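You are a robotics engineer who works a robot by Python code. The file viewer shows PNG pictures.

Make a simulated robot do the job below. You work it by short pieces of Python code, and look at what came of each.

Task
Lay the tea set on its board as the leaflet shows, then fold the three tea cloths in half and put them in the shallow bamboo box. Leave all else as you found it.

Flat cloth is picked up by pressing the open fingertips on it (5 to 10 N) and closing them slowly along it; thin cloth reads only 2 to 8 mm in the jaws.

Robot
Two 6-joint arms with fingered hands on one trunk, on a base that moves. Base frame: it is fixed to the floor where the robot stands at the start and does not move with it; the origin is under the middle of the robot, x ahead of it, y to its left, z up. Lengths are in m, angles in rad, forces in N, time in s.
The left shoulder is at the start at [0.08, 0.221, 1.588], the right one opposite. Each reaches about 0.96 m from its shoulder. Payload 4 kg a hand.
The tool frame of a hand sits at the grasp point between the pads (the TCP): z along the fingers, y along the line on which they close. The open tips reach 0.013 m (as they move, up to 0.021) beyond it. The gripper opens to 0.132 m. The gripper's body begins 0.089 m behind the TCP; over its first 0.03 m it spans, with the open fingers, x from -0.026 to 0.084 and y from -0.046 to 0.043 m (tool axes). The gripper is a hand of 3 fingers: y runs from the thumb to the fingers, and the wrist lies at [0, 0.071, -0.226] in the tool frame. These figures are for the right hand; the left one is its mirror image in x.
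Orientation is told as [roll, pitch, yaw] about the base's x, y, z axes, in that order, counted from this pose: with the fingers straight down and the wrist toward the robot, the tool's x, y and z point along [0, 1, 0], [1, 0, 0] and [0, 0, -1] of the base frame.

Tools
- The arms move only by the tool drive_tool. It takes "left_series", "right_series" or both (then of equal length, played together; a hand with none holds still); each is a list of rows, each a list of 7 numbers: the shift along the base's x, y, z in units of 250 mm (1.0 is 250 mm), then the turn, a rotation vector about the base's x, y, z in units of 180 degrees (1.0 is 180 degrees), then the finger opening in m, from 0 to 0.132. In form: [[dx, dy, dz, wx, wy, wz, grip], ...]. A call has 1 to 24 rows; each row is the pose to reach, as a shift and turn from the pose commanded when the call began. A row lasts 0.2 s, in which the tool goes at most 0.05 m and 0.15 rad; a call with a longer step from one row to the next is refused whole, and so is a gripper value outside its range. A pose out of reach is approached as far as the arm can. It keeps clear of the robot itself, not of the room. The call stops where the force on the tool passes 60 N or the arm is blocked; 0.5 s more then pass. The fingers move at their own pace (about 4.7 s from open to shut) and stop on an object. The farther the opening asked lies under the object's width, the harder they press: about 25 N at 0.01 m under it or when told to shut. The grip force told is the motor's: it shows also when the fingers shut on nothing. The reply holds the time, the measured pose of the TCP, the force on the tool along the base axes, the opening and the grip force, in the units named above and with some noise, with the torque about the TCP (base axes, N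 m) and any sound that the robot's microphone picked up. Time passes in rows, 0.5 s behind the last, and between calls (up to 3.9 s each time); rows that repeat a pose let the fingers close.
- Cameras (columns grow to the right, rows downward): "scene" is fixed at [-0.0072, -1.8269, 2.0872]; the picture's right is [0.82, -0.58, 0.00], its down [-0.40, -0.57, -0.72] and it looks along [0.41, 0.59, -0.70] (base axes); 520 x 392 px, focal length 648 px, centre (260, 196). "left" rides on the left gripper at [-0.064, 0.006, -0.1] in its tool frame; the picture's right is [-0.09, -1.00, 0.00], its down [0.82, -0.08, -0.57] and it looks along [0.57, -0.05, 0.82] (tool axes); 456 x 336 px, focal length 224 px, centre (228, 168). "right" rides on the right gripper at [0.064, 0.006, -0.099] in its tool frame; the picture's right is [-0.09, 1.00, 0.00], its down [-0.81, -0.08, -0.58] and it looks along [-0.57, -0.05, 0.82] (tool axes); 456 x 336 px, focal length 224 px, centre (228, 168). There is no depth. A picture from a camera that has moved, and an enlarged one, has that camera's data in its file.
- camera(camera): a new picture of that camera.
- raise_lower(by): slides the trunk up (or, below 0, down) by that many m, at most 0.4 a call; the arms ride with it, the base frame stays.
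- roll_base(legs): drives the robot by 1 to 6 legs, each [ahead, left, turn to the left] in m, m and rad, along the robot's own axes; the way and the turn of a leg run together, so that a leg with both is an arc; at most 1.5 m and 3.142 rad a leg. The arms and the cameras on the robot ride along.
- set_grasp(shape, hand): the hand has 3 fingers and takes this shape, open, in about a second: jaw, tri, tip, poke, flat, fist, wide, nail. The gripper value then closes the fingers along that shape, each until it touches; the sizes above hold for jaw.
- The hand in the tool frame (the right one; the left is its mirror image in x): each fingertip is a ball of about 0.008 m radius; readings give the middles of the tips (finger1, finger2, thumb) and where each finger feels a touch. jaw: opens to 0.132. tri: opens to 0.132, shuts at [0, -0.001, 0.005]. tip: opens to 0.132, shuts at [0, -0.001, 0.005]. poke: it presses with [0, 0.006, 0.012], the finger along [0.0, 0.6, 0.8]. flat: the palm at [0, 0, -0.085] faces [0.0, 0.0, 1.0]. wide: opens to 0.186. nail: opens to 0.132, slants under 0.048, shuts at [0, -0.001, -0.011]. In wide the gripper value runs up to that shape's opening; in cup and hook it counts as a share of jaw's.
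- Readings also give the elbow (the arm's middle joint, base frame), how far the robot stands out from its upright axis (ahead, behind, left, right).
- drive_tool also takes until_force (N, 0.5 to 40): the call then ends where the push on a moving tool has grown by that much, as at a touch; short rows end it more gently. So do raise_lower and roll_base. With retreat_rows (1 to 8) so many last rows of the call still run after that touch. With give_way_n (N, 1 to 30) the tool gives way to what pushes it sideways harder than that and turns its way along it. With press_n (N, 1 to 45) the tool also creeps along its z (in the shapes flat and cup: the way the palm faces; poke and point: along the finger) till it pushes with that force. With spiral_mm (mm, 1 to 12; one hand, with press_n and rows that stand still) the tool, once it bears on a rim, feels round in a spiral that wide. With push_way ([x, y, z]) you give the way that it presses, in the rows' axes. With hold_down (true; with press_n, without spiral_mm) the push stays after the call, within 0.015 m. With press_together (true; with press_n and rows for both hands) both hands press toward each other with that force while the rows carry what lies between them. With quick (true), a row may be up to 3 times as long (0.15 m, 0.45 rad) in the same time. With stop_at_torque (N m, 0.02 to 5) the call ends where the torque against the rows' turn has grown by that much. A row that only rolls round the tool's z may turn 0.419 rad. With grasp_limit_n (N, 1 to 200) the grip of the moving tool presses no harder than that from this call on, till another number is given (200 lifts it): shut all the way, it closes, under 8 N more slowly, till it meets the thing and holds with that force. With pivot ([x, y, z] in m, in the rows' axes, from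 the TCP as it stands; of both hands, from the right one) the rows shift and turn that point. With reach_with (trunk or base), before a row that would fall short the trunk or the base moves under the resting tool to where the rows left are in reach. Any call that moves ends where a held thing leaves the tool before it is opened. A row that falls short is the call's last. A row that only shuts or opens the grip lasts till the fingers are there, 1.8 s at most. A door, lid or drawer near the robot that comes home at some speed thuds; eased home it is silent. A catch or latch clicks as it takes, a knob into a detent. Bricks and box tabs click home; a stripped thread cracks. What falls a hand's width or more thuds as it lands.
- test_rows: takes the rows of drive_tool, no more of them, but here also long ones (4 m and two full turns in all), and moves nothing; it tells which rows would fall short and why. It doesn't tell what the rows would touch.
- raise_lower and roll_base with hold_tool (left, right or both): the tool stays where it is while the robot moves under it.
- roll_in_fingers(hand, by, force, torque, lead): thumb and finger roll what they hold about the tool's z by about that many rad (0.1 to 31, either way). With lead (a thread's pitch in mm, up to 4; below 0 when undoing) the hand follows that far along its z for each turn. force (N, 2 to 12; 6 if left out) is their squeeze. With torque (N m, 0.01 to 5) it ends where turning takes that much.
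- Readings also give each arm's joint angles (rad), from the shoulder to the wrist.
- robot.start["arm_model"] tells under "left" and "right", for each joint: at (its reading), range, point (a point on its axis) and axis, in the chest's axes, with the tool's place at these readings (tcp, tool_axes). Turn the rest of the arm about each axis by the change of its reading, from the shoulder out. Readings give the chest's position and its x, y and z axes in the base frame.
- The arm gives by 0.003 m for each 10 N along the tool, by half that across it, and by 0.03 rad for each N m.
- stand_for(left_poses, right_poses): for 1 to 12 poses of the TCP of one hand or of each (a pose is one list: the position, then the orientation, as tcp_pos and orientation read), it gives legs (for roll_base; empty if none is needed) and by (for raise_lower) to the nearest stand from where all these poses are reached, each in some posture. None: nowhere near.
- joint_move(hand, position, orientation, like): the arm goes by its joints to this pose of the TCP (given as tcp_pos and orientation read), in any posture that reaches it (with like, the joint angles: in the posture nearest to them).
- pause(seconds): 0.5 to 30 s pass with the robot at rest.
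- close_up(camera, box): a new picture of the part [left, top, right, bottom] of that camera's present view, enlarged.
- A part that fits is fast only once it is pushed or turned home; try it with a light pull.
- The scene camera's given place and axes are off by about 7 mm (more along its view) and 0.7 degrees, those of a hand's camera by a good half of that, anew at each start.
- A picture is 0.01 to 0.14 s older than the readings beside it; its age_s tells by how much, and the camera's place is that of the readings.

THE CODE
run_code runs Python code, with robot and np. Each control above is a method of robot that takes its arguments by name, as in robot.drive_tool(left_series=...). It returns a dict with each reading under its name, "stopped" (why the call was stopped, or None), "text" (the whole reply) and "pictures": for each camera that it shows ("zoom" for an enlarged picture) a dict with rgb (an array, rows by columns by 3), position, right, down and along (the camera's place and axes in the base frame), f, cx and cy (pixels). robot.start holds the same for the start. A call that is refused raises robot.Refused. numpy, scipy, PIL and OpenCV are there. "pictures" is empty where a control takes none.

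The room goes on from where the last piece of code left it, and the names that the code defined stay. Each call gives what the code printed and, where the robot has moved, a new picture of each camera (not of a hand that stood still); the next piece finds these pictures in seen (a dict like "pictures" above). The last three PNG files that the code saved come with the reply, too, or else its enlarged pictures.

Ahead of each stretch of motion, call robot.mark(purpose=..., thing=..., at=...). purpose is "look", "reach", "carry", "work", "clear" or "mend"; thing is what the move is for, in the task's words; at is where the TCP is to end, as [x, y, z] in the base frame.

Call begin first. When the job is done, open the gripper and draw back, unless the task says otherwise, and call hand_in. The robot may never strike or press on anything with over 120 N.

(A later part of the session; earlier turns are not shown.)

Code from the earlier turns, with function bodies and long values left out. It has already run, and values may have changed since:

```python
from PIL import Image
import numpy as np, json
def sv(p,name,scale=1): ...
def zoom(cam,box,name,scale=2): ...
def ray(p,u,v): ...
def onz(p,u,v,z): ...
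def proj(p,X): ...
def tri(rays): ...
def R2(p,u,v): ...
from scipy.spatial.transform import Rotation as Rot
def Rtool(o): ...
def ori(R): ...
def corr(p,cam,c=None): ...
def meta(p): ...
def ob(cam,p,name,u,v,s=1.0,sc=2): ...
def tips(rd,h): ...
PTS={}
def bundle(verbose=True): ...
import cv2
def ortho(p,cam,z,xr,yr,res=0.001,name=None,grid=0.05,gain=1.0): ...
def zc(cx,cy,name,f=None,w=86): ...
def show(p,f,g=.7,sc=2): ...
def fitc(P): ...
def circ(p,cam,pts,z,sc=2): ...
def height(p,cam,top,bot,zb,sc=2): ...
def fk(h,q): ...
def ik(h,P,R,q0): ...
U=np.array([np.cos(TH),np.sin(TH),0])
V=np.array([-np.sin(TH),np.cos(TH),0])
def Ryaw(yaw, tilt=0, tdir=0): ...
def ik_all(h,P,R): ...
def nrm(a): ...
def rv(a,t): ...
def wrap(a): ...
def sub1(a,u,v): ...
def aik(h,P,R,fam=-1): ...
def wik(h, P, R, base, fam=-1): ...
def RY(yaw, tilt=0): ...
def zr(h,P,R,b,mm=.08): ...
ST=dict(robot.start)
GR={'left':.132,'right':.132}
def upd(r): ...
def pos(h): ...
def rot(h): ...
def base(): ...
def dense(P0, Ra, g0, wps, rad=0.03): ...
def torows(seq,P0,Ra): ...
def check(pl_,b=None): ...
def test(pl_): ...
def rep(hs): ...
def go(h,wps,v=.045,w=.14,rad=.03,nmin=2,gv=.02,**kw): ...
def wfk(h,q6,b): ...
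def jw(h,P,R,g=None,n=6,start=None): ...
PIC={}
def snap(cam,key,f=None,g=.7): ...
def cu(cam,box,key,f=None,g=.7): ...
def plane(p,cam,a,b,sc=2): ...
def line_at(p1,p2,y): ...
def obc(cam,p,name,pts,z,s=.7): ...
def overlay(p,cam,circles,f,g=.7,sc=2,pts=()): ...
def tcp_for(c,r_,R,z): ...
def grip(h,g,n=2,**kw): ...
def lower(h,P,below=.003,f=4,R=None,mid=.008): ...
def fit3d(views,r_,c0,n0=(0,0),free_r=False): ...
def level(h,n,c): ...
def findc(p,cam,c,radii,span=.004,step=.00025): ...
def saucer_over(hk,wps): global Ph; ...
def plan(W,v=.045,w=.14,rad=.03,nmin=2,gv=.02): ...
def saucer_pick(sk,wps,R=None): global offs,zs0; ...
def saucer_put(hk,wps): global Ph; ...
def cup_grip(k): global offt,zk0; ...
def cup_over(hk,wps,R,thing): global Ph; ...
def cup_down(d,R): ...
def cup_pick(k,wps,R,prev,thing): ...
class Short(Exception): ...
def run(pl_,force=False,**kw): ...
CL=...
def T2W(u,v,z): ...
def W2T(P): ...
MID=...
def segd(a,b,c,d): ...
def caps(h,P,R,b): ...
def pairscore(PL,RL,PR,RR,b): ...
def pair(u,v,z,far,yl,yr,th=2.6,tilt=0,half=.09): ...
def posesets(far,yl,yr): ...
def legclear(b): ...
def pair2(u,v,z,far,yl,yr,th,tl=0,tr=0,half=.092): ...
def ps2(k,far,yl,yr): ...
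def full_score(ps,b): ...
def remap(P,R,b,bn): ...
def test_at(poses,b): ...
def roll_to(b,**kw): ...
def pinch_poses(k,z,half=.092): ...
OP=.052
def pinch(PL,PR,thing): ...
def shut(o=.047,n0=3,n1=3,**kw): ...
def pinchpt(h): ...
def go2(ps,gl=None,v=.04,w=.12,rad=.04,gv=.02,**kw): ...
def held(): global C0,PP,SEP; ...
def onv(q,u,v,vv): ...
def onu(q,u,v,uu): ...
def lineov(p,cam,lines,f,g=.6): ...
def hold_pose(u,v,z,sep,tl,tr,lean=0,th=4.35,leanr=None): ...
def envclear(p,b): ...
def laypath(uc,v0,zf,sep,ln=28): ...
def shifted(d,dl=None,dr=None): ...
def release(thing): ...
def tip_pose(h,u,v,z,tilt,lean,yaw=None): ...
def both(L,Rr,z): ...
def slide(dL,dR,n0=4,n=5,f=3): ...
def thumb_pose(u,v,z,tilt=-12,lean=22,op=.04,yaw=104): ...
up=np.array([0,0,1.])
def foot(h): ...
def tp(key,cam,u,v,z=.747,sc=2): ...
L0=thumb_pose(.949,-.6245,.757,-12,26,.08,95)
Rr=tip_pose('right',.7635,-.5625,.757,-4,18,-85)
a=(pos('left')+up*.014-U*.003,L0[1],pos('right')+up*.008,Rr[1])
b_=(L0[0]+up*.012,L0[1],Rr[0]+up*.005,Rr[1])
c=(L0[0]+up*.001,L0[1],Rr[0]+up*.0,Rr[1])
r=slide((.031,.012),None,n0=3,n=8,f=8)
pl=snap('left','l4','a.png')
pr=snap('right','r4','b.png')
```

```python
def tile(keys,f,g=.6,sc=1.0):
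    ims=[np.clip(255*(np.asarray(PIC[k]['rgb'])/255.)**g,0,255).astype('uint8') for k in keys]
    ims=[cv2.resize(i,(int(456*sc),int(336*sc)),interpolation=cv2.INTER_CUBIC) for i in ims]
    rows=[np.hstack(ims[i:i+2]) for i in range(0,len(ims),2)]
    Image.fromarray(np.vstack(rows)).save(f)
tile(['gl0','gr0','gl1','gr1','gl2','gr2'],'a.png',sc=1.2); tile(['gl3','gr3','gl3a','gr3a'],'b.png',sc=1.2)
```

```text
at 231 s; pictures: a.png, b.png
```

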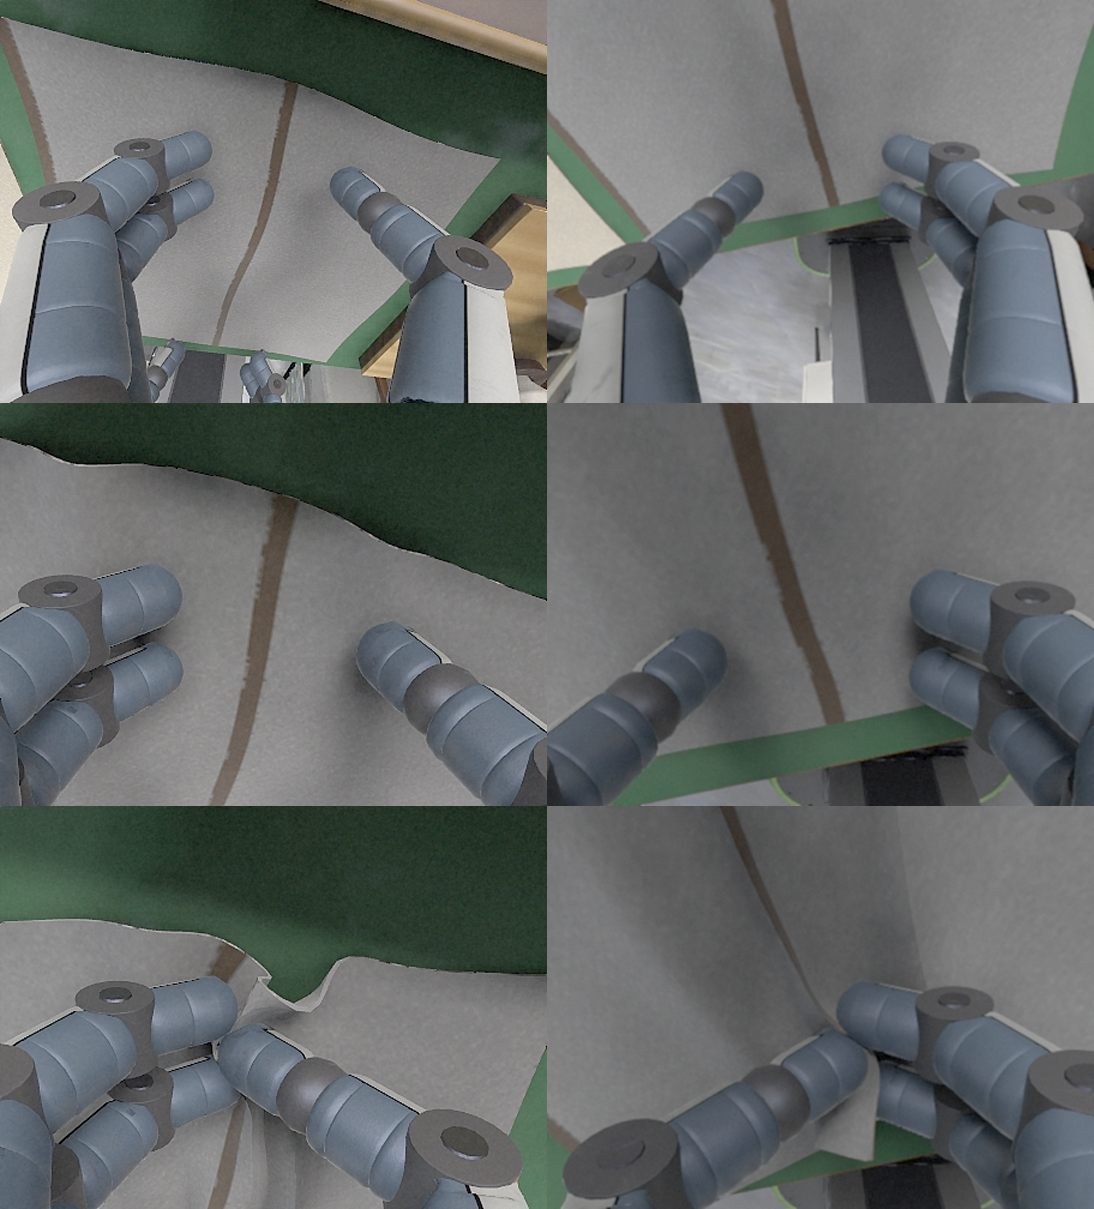

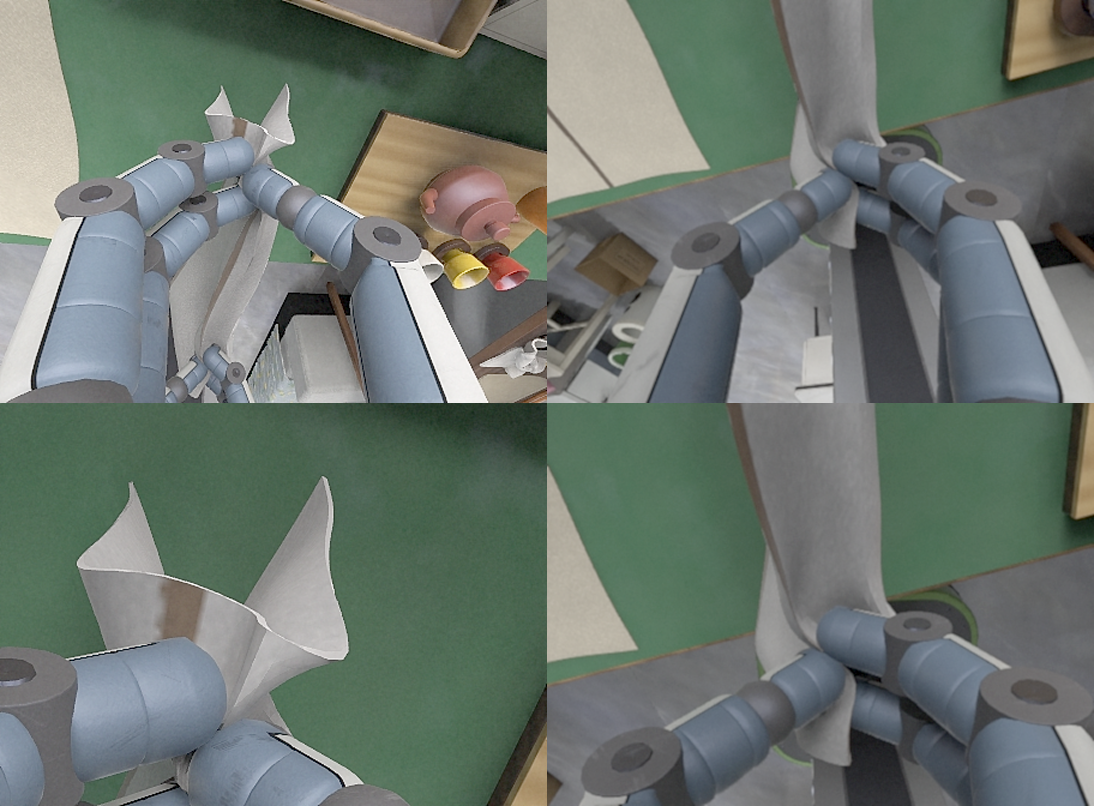

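```python
b=base()
g=pinch_poses('pink',.7575); gh=pinch_poses('pink',.778)
print(W2T(g[0]),W2T(g[2]),envclear(g,b),envclear(gh,b))
def slerpR(A,B,s): return (Rot.from_rotvec(s*Rot.from_matrix(B@A.T).as_rotvec())).as_matrix()@A
w1=shifted(up*.035-U*.005)
w2=(T2W(.935,-.53,.865),slerpR(rot('left'),g[1],.2),T2W(.745,-.50,.86),slerpR(rot('right'),g[3],.2))
w3=(T2W(.925,-.30,.85),slerpR(rot('left'),g[1],.8),T2W(.735,-.30,.85),slerpR(rot('right'),g[3],.8))
for w in (w1,w2,w3): print(envclear(w,b))
for A,B in ((w2,w3),(w3,gh)):
    for s in (.25,.5,.75): print(envclear((A[0]+(B[0]-A[0])*s,slerpR(A[1],B[1],s),A[2]+(B[2]-A[2])*s,slerpR(A[3],B[3],s)),b))
```

```text
[ 0.933  -0.2307  0.7575] [ 0.749  -0.2265  0.7575] ({'left': array([0.512, 0.037, 0.399, 0.088]), 'right': array([0.211, 0.213, 0.337, 0.096])}, np.float64(0.01)) ({'left': array([0.491, 0.037, 0.397, 0.095]), 'right': array([0.36 , 0.206, 0.34 , 0.103])}, np.float64(0.007))
({'left': array([0.461, 0.036, 0.045, 0.059]), 'right': array([0.555, 0.21 , 0.085, 0.049])}, np.float64(0.036))
({'left': array([0.783, 0.045, 0.071, 0.134]), 'right': array([0.467, 0.222, 0.153, 0.111])}, np.float64(0.013))
({'left': array([0.406, 0.024, 0.317, 0.108]), 'right': array([0.702, 0.212, 0.301, 0.111])}, np.float64(0.0))
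({'left': array([0.68 , 0.04 , 0.132, 0.135]), 'right': array([0.524, 0.219, 0.196, 0.11 ])}, np.float64(0.013))
({'left': array([0.584, 0.034, 0.193, 0.114]), 'right': array([0.58 , 0.216, 0.229, 0.108])}, np.float64(0.01))
({'left': array([0.492, 0.029, 0.255, 0.111]), 'right': array([0.638, 0.214, 0.263, 0.107])}, np.float64(0.004))
({'left': array([0.422, 0.024, 0.336, 0.096]), 'right': array([0.761, 0.208, 0.309, 0.1  ])}, np.float64(0.002))
({'left': array([0.44 , 0.033, 0.356, 0.09 ]), 'right': array([0.753, 0.205, 0.318, 0.095])}, np.float64(0.005))
({'left': array([0.462, 0.046, 0.376, 0.09 ]), 'right': array([0.586, 0.204, 0.329, 0.096])}, np.float64(0.008))
at 231 s; pictures: none, as the robot has not moved
```

```python
robot.mark(purpose='clear',thing='grey tea cloth',at=list(w2[0]))
p=plan({'left':[(w1[0],w1[1],.08),(w2[0],w2[1],.07)],'right':[(w1[2],w1[3],.012),(w2[2],w2[3],.035)]},[.02,.04],.12,.02,2,.008); check(p); r=run(p)
pl=snap('left','l5','a.png'); pr=snap('right','r5')
ortho(pl,'left',.747,(.72,1.10),(-.66,-.30),res=.0005,name='b.png',grid=.05,gain=1.6)
```

```text
left rows 6 min margin 0.28 at 0 q [-0.3   0.78  0.58  0.31 -0.76  1.83] max dq 0.17 elbow z 1.05
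right rows 6 min margin 0.47 at 5 q [-0.4   0.24  1.7   0.69 -1.54  1.8 ] max dq 0.09 elbow z 0.98
left t 232.6 pos [ 0.9721 -0.4557  0.8625] ori [-21.4  -8.9 100.4] F [-0.5, -1.0, 0.0] T [0.14, -0.03, 0.07] w 0.0701 gf 0.1 stop None
right t 232.6 pos [ 0.7808 -0.442   0.8595] ori [ 14.4   3.2 -86.4] F [-0.8, -0.2, -0.5] T [0.06, -0.12, -0.02] w 0.0344 gf 0.0 stop None
at 233 s; pictures: scene, right, left, a.png, b.png
```

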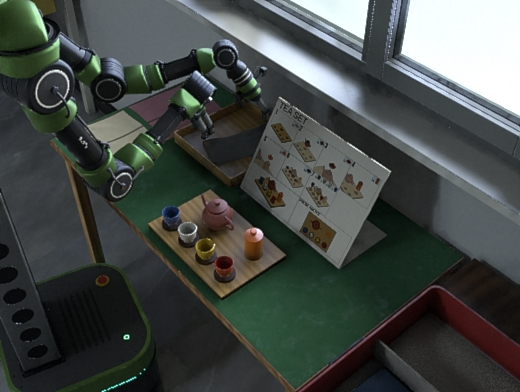

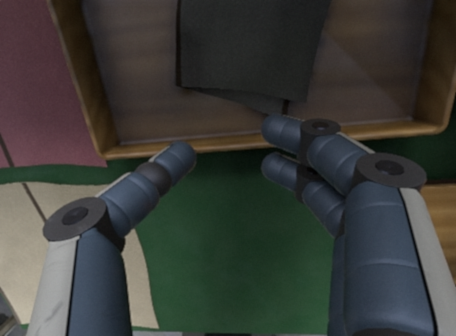

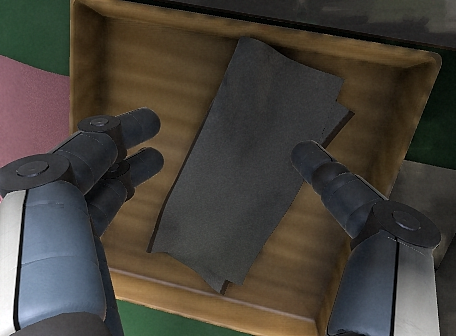

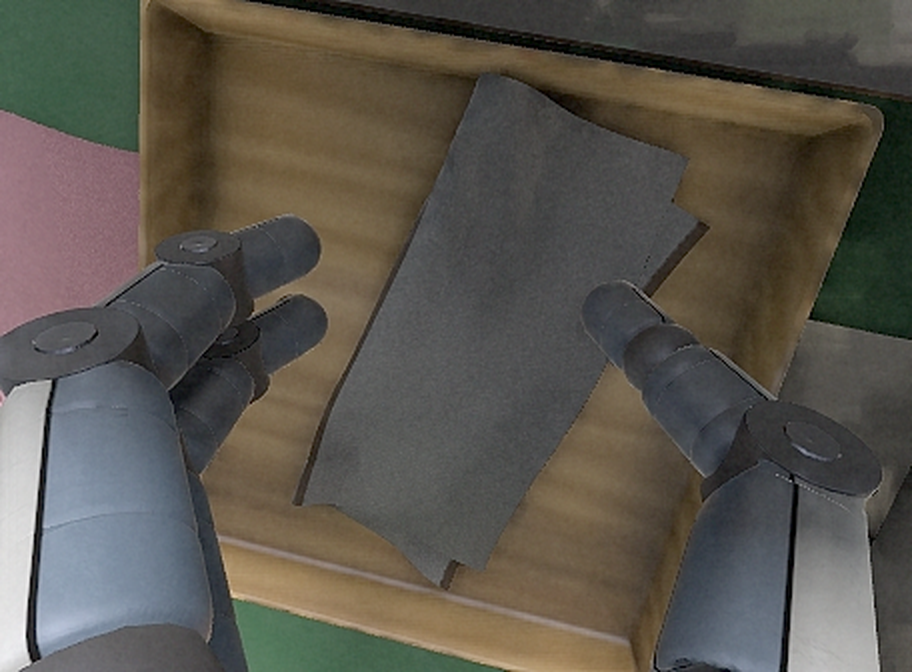

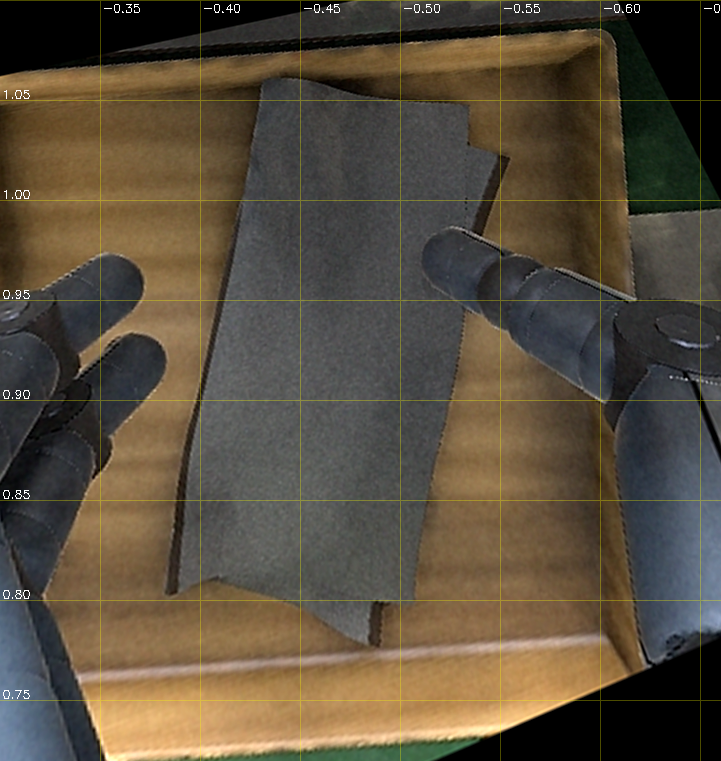

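```python
w3=(T2W(.92,-.31,.845),slerpR(rot('left'),g[1],.55),T2W(.735,-.31,.845),slerpR(rot('right'),g[3],.55))
print(envclear(w3,base()))
robot.mark(purpose='reach',thing='pink tea cloth',at=list(g[0]))
r=go2([w3,gh],[OP,OP],v=[.045,.03])
pl=snap('left','pl0'); pr=snap('right','pr0')
def pinch_pts(g):
    out=[]
    for P,R in ((g[0],g[1]),(g[2],g[3])):
        for t in ([.012,OP/2+.008,0],[-.012,OP/2+.008,0],[0,-OP/2-.009,0],[0,0,0]):
            X=P+R@t; X[2]=.743; out.append(X)
    return out
overlay(pl,'left',[],'a.png',pts=pinch_pts(g)); overlay(pr,'right',[],'b.png',pts=pinch_pts(g))
```

```text
({'left': array([0.449, 0.037, 0.301, 0.099]), 'right': array([0.711, 0.217, 0.293, 0.102])}, np.float64(-0.003))
left rows 10 min margin 0.45 at 6 q [ 0.25  0.5   1.23  0.64 -1.55  1.7 ] max dq 0.14 elbow z 1.02
right rows 10 min margin 0.37 at 9 q [-0.86  0.75  0.67  0.57 -0.95  2.18] max dq 0.22 elbow z 0.98
left t 235.8 pos [ 0.9484 -0.1594  0.7772] ori [ -0.1   0.1 103.3] F [0.4, 0.3, 0.0] T [-0.07, 0.08, 0.03] w 0.0515 gf 0.1 stop None
right t 235.8 pos [ 0.7649 -0.1685  0.7773] ori [  0.1  -0.1 -97.2] F [-0.7, 0.1, -0.2] T [-0.01, -0.11, -0.01] w 0.0515 gf 0.0 stop None
at 236 s; pictures: scene, right, left, a.png, b.png
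```

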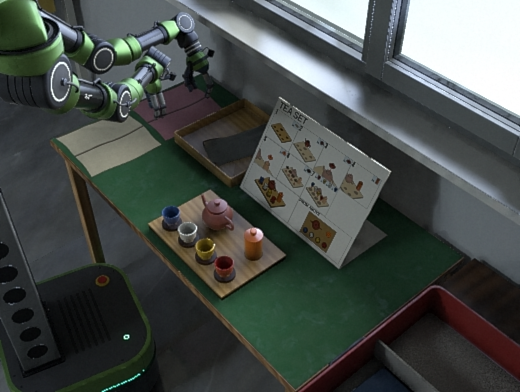

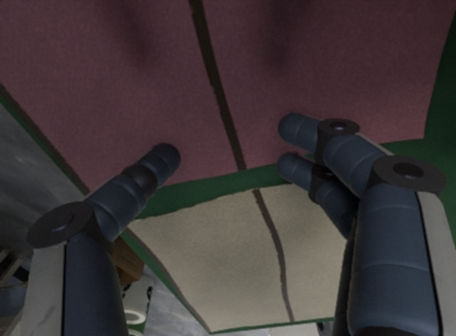

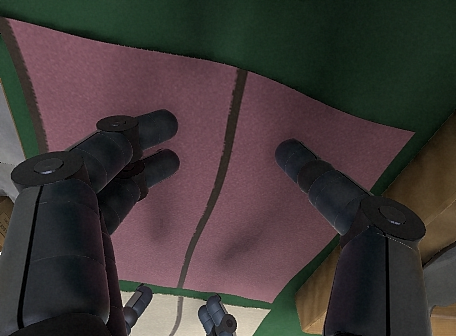

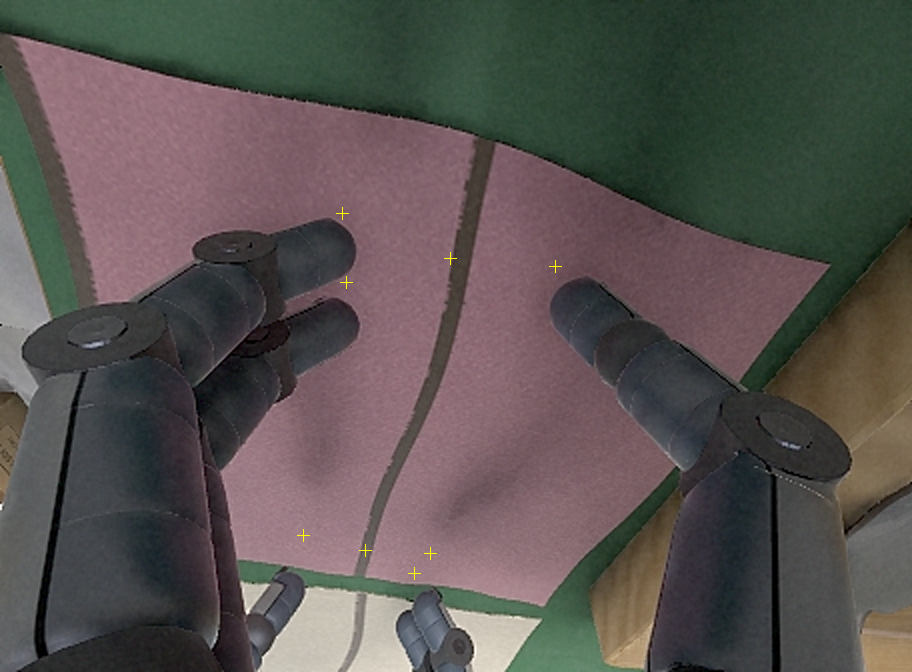

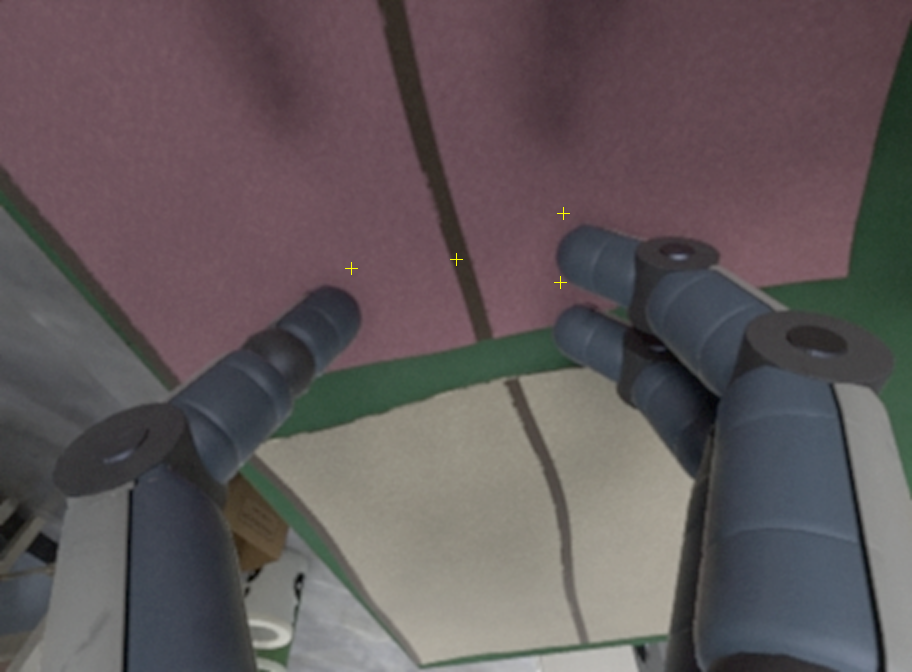

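```python
T=lambda k,c,u,v: tp(k,c,u,v,.7425)[:2]
print('far: left edge',T('pl0','left',0,62),T('pl0','left',45,190),T('pl0','left',80,300),'stripe -V edge',T('pl0','left',495,143),T('pl0','left',472,258),T('pl0','left',455,335),'right edge',T('pl0','left',830,264),T('pl0','left',790,322),T('pl0','left',745,385))
print('near: left edge',T('pr0','right',0,192),T('pr0','right',75,280),T('pr0','right',168,390),'stripe -V edge',T('pr0','right',440,160),T('pr0','right',469,259),T('pr0','right',493,338),'right edge',T('pr0','right',848,277),T('pr0','right',868,180),T('pr0','right',895,70))
print(W2T(g[0]),W2T(g[2]))
```

```text
far: left edge [ 0.9585 -0.1068] [ 0.9256 -0.1089] [ 0.8869 -0.1102] stripe -V edge [ 0.9702 -0.2347] [ 0.9346 -0.2377] [ 0.9032 -0.2397] right edge [ 0.9608 -0.3535] [ 0.9376 -0.3559] [ 0.9069 -0.3586]
near: left edge [ 0.8099 -0.1018] [ 0.7792 -0.1007] [ 0.7279 -0.0985] stripe -V edge [ 0.7799 -0.2309] [ 0.7476 -0.2303] [ 0.7146 -0.2299] right edge [ 0.7042 -0.3495] [ 0.7376 -0.3492] [ 0.7665 -0.35  ]
[ 0.933  -0.2307  0.7575] [ 0.749  -0.2265  0.7575]
at 236 s; pictures: none, as the robot has not moved
```

```python
robot.mark(purpose='reach',thing='pink tea cloth',at=list(g[0]))
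r=go2([g],[OP],v=.012)
robot.mark(purpose='work',thing='pink tea cloth',at=list(g[0]))
r=shut(OP,5,3)
pl=snap('left','pl1','a.png'); pr=snap('right','pr1','b.png'); zc(175,105,'pk1','c.png',w=120)
```

```text
left rows 3 min margin 0.51 at 0 q [ 0.34  0.62  0.89  0.7  -1.5   1.56] max dq 0.03 elbow z 1.05
right rows 3 min margin 0.26 at 2 q [-0.86  0.78  0.56  0.6  -0.88  2.11] max dq 0.05 elbow z 1.09
left t 236.8 pos [ 0.9477 -0.1589  0.7581] ori [  0.3  -0.1 102.9] F [0.5, -0.4, 0.5] T [0.06, 0.09, 0.02] w 0.0515 gf 0.0 stop None
right t 236.8 pos [ 0.7642 -0.1695  0.7578] ori [  0.1  -0.2 -96.7] F [-0.3, 0.0, 0.0] T [-0.01, -0.06, 0.0] w 0.0515 gf 0.2 stop None
left t 241.2 pos [ 0.9479 -0.1586  0.7519] ori [  0.3   0.  102.9] F [-2.1, 1.9, 8.6] T [-0.09, 0.12, -0.02] w 0.0102 gf 24.5 stop None
right t 241.2 pos [ 0.7645 -0.1693  0.7533] ori [  0.1   0.  -96.9] F [0.6, -1.1, 6.6] T [-0.19, -0.03, -0.02] w 0.0096 gf 24.9 stop None
['left_mean force: [-0.34, 0.82, 5.83]', 'left_fingertips: [[-0.0123, 0.002, 0.0019], [0.0123, 0.0023, 0.0023], [-0.0003, -0.0077, -0.0016]]', 'right_mean force: [-0.79, -1.01, 6.11]', 'right_fingertips: [[0.0122, 0.0191, 0.0027], [-0.012, 0.0193, 0.004], [0.0002, 0.0078, -0.0036]]']
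at 241 s; pictures: scene, right, left, a.png, b.png, c.png
```

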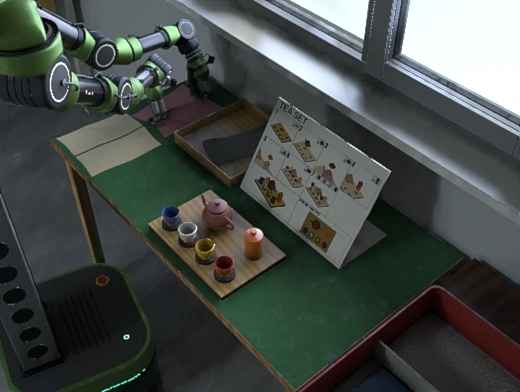

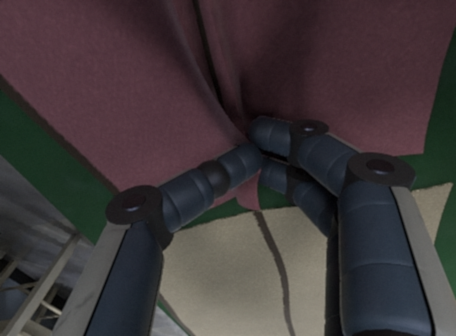

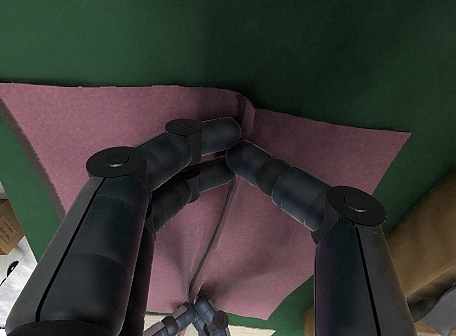

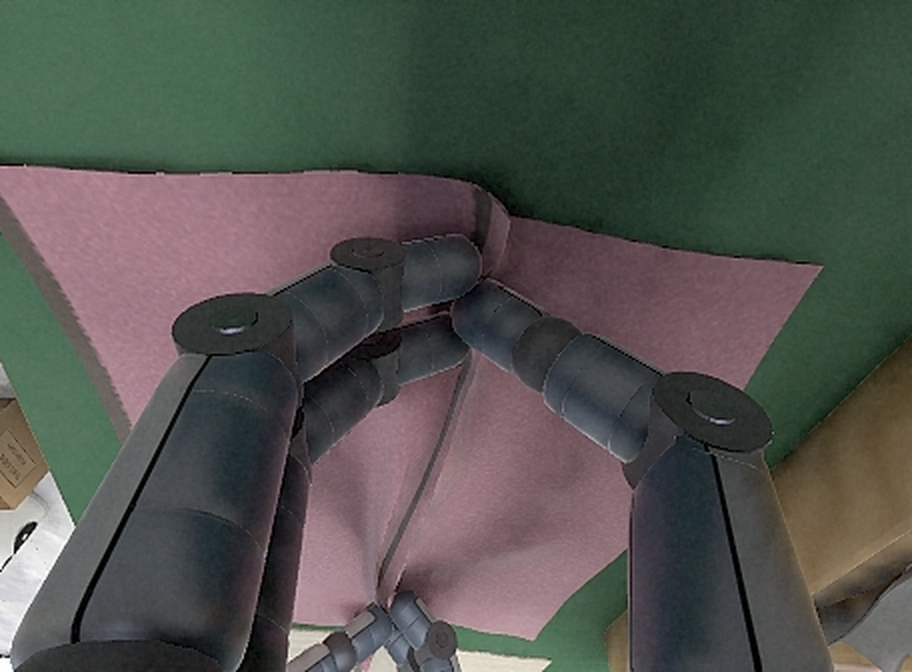

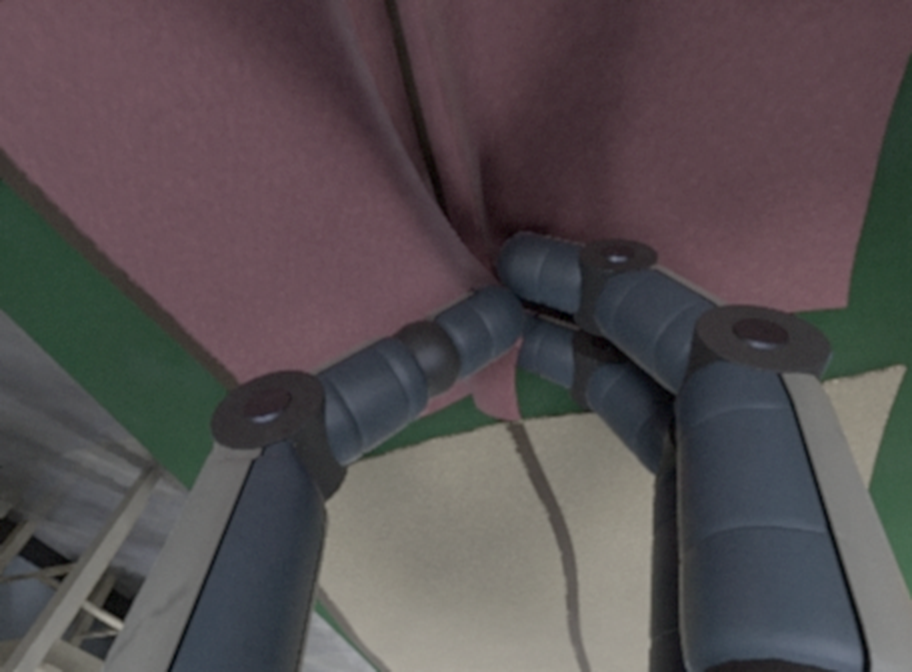

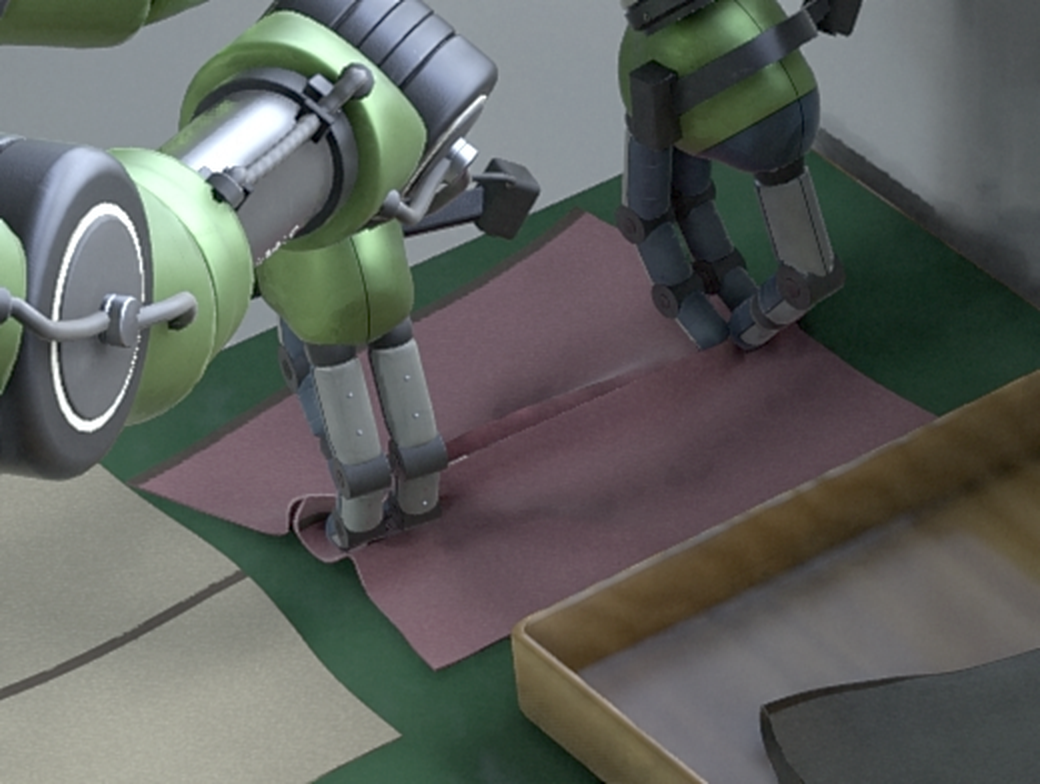

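```python
held()
print('far: left edge',T('pl1','left',0,228),T('pl1','left',60,320),T('pl1','left',120,440),'right edge',T('pl1','left',823,267),T('pl1','left',785,325),T('pl1','left',746,388))
print('near: left edge',T('pr1','right',0,176),T('pr1','right',110,280),T('pr1','right',228,392),'right edge',T('pr1','right',847,306),T('pr1','right',868,200),T('pr1','right',897,90))
for h in ('left','right'): print(h,np.round([W2T(t) for t in tips(ST,h)],4))
cu('left',[170,60,320,200],'x','a.png'); cu('right',[170,90,320,230],'x','b.png')
```

```text
sep 0.18687830282726192 [ 0.8403 -0.2364  0.7525] [ 0.9337 -0.2328  0.7516] [ 0.747  -0.2401  0.7534]
far: left edge [ 0.9258 -0.1145] [ 0.8987 -0.1216] [ 0.8472 -0.1285] right edge [ 0.965  -0.3255] [ 0.9461 -0.3279] [ 0.9214 -0.3318]
near: left edge [ 0.8119 -0.1309] [ 0.7808 -0.1362] [ 0.735  -0.1439] right edge [ 0.7134 -0.3329] [ 0.7455 -0.332 ] [ 0.7702 -0.3328]
left [[ 0.945  -0.2262  0.7499]
 [ 0.9206 -0.2296  0.7497]
 [ 0.9346 -0.2376  0.7535]]
right [[ 0.7577 -0.2479  0.7506]
 [ 0.7339 -0.2434  0.7493]
 [ 0.7481 -0.2345  0.7569]]
at 241 s; pictures: a.png, b.png
```

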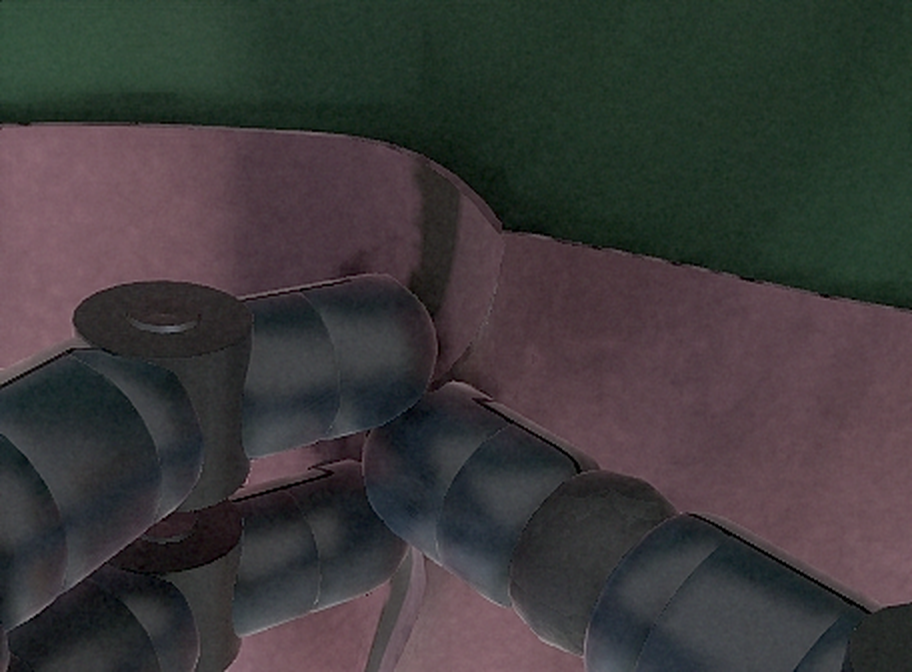

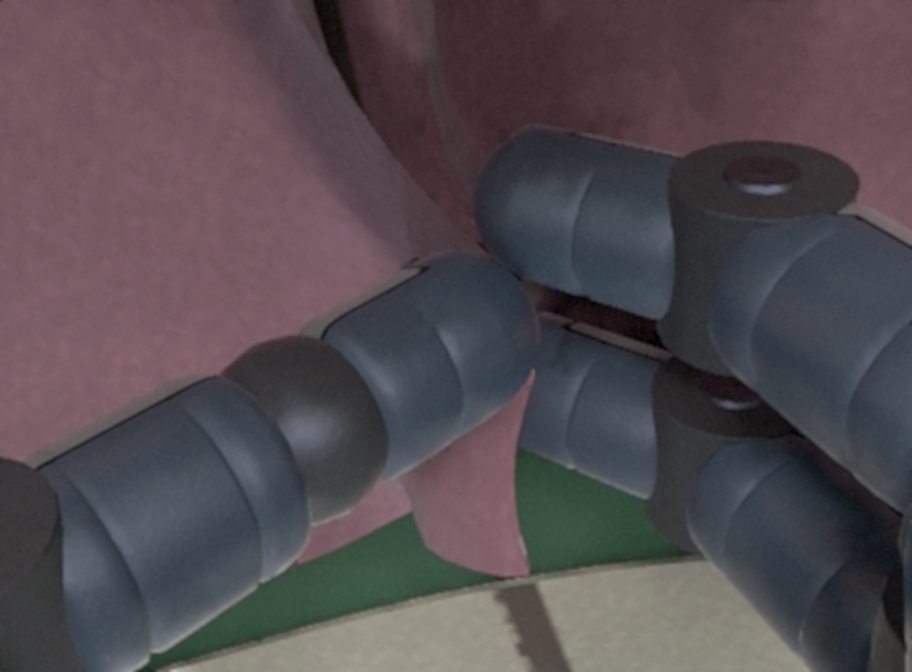

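```python
b=base(); SEP0=SEP-.003
p1=shifted(up*.03)
p2=hold_pose(.835,-.245,.85,SEP0,8,4,12); p3=hold_pose(.845,-.29,.925,SEP0,12,8,22)
lp=laypath(.873,-.555,.751,SEP0)
hov=hold_pose(.873,-.555,.925,SEP0,14,12,28)
for w in [p1,p2,p3,hold_pose(.86,-.42,.925,SEP0,13,10,26),hov]+lp: print(W2T(w[0]).round(3),envclear(w,b))
```

```text
[ 0.933 -0.23   0.782] ({'left': array([0.48 , 0.036, 0.397, 0.098]), 'right': array([0.404, 0.203, 0.341, 0.105])}, np.float64(0.007))
[ 0.926 -0.242  0.85 ] ({'left': array([0.422, 0.037, 0.389, 0.143]), 'right': array([0.681, 0.219, 0.384, 0.146])}, np.float64(-0.017))
[ 0.936 -0.287  0.924] ({'left': array([0.454, 0.061, 0.344, 0.194]), 'right': array([0.683, 0.235, 0.377, 0.186])}, np.float64(-0.021))
[ 0.952 -0.417  0.924] ({'left': array([0.693, 0.056, 0.217, 0.161]), 'right': array([0.656, 0.229, 0.256, 0.172])}, np.float64(0.013))
[ 0.965 -0.552  0.924] ({'left': array([0.932, 0.049, 0.089, 0.179]), 'right': array([0.579, 0.221, 0.142, 0.172])}, np.float64(0.039))
[ 0.965 -0.552  0.922] ({'left': array([0.935, 0.048, 0.089, 0.177]), 'right': array([0.585, 0.22 , 0.142, 0.17 ])}, np.float64(0.039))
[ 0.965 -0.555  0.876] ({'left': array([0.909, 0.029, 0.1  , 0.134]), 'right': array([0.703, 0.214, 0.125, 0.124])}, np.float64(0.044))
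[ 0.965 -0.512  0.85 ] ({'left': array([0.892, 0.028, 0.145, 0.109]), 'right': array([0.805, 0.214, 0.154, 0.098])}, np.float64(0.043))
[ 0.965 -0.472  0.816] ({'left': array([0.763, 0.033, 0.192, 0.065]), 'right': array([0.853, 0.206, 0.185, 0.065])}, np.float64(0.045))
[ 0.965 -0.442  0.786] ({'left': array([0.563, 0.05 , 0.23 , 0.022]), 'right': array([0.877, 0.201, 0.212, 0.025])}, np.float64(0.046))
[ 0.965 -0.422  0.769] ({'left': array([0.412, 0.044, 0.254, 0.001]), 'right': array([0.858, 0.201, 0.232, 0.01 ])}, np.float64(0.039))
at 241 s; pictures: none, as the robot has not moved
```

```python
for (u,v,z) in [(.835,-.24,.85),(.835,-.27,.915),(.85,-.35,.93)]:
    res=[]
    for tl in (6,10,14,18):
        for tr in (-8,-4,0,4,8):
            for ln in (6,10,14,18,22):
                for lr in (ln,ln+6):
                    e,aa=envclear(hold_pose(u,v,z,SEP0,tl,tr,ln,leanr=lr),b)
                    if e['left'][1]>.032 and min(e['left'][0],e['right'][0])>.25 and tl-tr<=14: res.append((float(aa),tl,tr,ln,lr,float(e['left'][1]),float(e['left'][0]),float(e['right'][0])))
    res.sort(reverse=True); print(u,v,z); [print('  ',x) for x in res[:5]]
lp=laypath(.873,-.575,.751,SEP0)
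for w in lp[3:]: print(W2T(w[0]).round(3),envclear(w,b))
```

```text
0.835 -0.24 0.85
   (0.004, 6, -8, 10, 16, 0.033, 0.403, 0.828)
   (0.003, 6, -8, 10, 10, 0.033, 0.403, 0.799)
   (0.001, 10, -4, 14, 20, 0.04, 0.428, 0.788)
   (0.001, 6, -8, 14, 20, 0.041, 0.44, 0.849)
   (0.001, 6, -8, 14, 14, 0.041, 0.44, 0.818)
0.835 -0.27 0.915
   (-0.003, 10, -4, 6, 12, 0.033, 0.293, 0.704)
   (-0.003, 10, -4, 6, 6, 0.033, 0.293, 0.673)
   (-0.003, 6, -8, 6, 12, 0.034, 0.288, 0.736)
   (-0.003, 6, -8, 6, 6, 0.034, 0.288, 0.699)
   (-0.005, 18, 4, 10, 16, 0.037, 0.326, 0.663)
0.85 -0.35 0.93
   (0.018, 10, -4, 6, 12, 0.033, 0.385, 0.602)
   (0.018, 10, -4, 6, 6, 0.033, 0.385, 0.543)
   (0.018, 6, -8, 6, 12, 0.035, 0.375, 0.627)
   (0.017, 18, 4, 10, 16, 0.034, 0.431, 0.6)
   (0.017, 18, 4, 10, 10, 0.034, 0.431, 0.533)
[ 0.965 -0.492  0.816] ({'left': array([0.74 , 0.033, 0.175, 0.078]), 'right': array([0.838, 0.206, 0.166, 0.068])}, np.float64(0.049))
[ 0.965 -0.462  0.786] ({'left': array([0.545, 0.05 , 0.213, 0.036]), 'right': array([0.859, 0.201, 0.193, 0.032])}, np.float64(0.051))
[ 0.965 -0.442  0.769] ({'left': array([0.397, 0.044, 0.237, 0.01 ]), 'right': array([0.881, 0.201, 0.212, 0.007])}, np.float64(0.044))
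at 241 s; pictures: none, as the robot has not moved
```

```python
p2=hold_pose(.836,-.243,.85,SEP0,8,-4,11); p3=hold_pose(.84,-.28,.925,SEP0,12,0,11); p4=hold_pose(.853,-.42,.93,SEP0,13,7,21)
hov=hold_pose(.873,-.575,.925,SEP0,14,12,28)
for w in [p2,p3,p4,hov]: print(envclear(w,b))
robot.mark(purpose='carry',thing='pink tea cloth',at=list(hov[0]))
r=go2([p1,p2,p3,p4,hov],v=[.015,.025,.028,.032,.03],w=.09,rad=.03)
pl=snap('left','pl2','a.png'); pr=snap('right','pr2','b.png'); zc(225,135,'pk2','c.png',w=140)
```

```text
({'left': array([0.413, 0.034, 0.391, 0.144]), 'right': array([0.761, 0.215, 0.354, 0.141])}, np.float64(-0.001))
({'left': array([0.337, 0.044, 0.354, 0.198]), 'right': array([0.668, 0.216, 0.359, 0.19 ])}, np.float64(-0.008))
({'left': array([0.624, 0.056, 0.216, 0.168]), 'right': array([0.573, 0.227, 0.255, 0.18 ])}, np.float64(0.02))
({'left': array([0.964, 0.049, 0.071, 0.179]), 'right': array([0.562, 0.221, 0.13 , 0.172])}, np.float64(0.043))
left rows 19 min margin 0.35 at 7 q [ 0.35  0.5   1.43  0.92 -1.66  1.76] max dq 0.15 elbow z 1.02
right rows 19 min margin 0.26 at 0 q [-0.86  0.78  0.56  0.6  -0.89  2.12] max dq 0.19 elbow z 0.98
left t 245.5 pos [ 1.0044 -0.499   0.9213] ori [-26.   16.9  97.1] F [-3.2, -0.3, -0.1] T [-0.03, -0.04, 0.01] w 0.0062 gf 25.0 stop None
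right t 245.5 pos [ 0.824  -0.5032  0.9208] ori [ 29.5  -5.7 -99.9] F [2.0, -0.5, -0.1] T [0.14, 0.02, 0.07] w 0.0059 gf 24.8 stop None
at 247 s; pictures: scene, right, left, a.png, b.png, c.png
```

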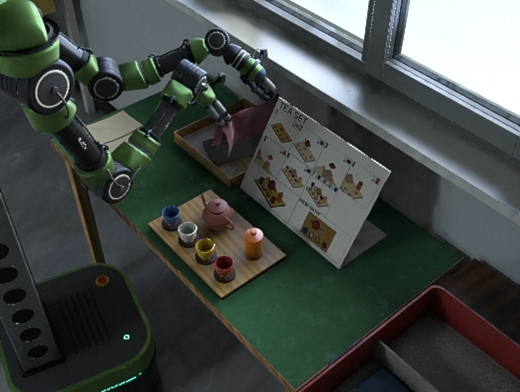

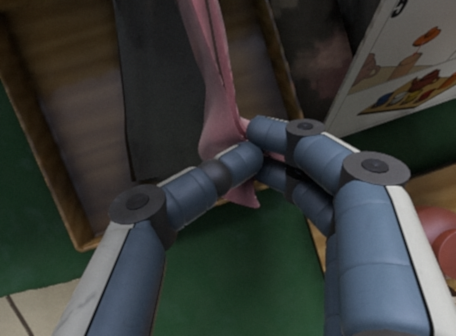

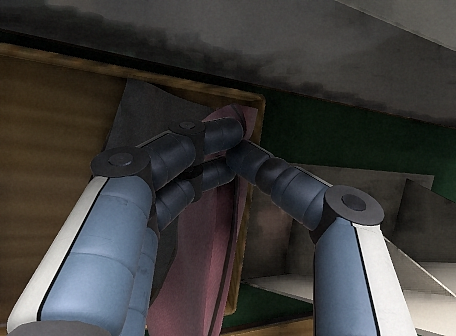

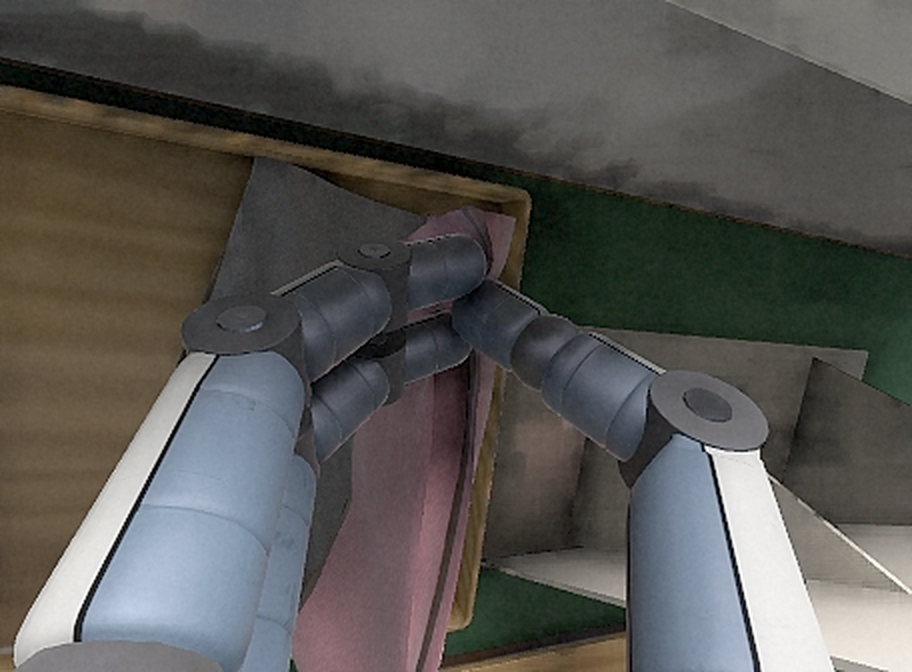

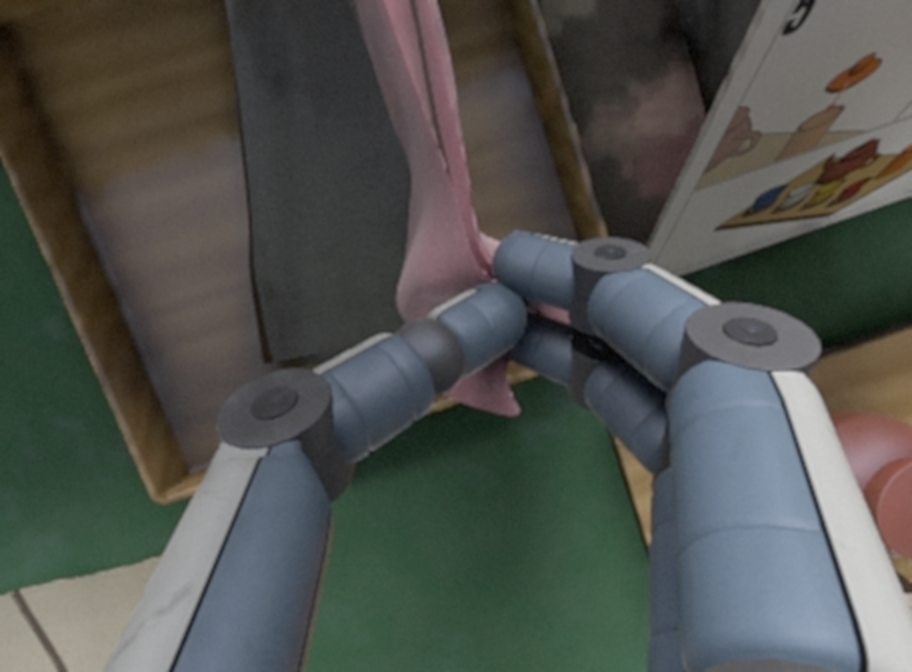

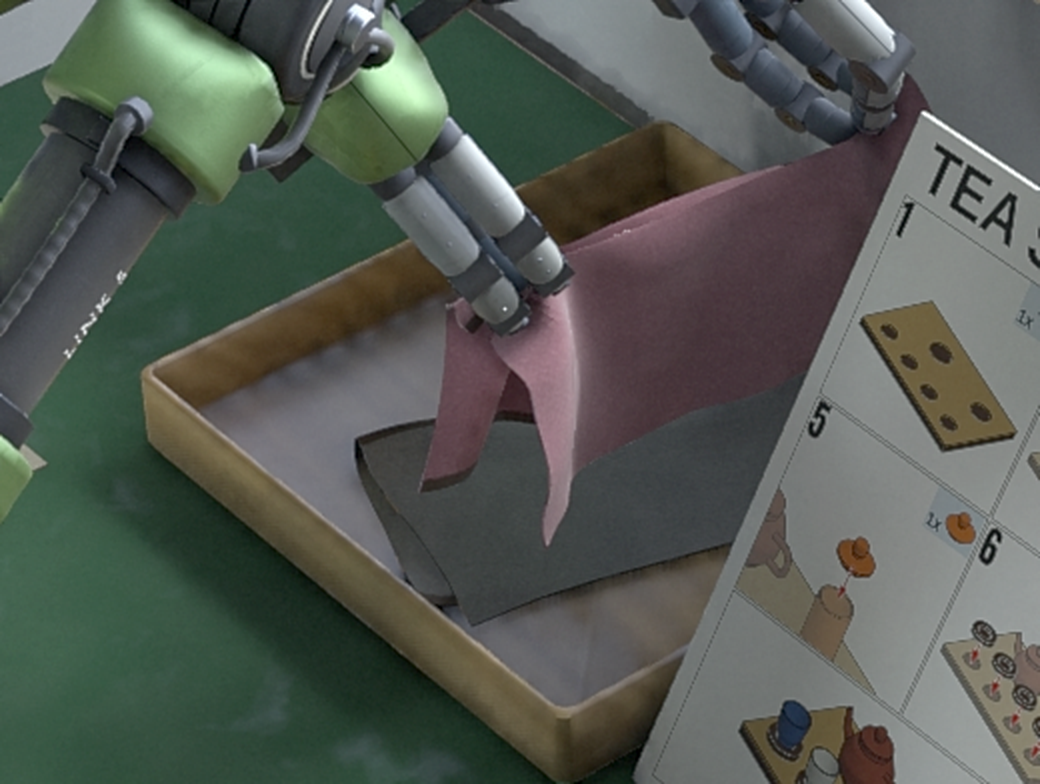

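```python
lp=laypath(.873,-.575,.750,SEP0-.002)
robot.mark(purpose='carry',thing='pink tea cloth',at=list(lp[-1][0]))
r=go2(lp[1:5],v=[.022,.016,.016,.016],w=.08)
pl=snap('left','pl3','a.png'); pr=snap('right','pr3','b.png'); zc(220,140,'pk3','c.png',w=120)
```

```text
left rows 13 min margin 0.56 at 12 q [ 0.09  0.55  0.86  1.21 -1.13  1.3 ] max dq 0.07 elbow z 1.02
right rows 13 min margin 0.59 at 0 q [-0.4   0.21  1.86  0.37 -1.42  1.85] max dq 0.07 elbow z 0.98
left t 250.1 pos [ 0.9962 -0.3871  0.7844] ori [-16.8  26.1  96.3] F [-0.6, 0.0, -0.3] T [-0.06, 0.04, -0.04] w 0.0059 gf 25.0 stop None
right t 250.1 pos [ 0.817  -0.3901  0.7822] ori [  23.   -14.3 -101.7] F [0.4, -0.1, 0.4] T [0.08, 0.02, 0.05] w 0.0059 gf 25.0 stop None
at 250 s; pictures: scene, right, left, a.png, b.png, c.png
```

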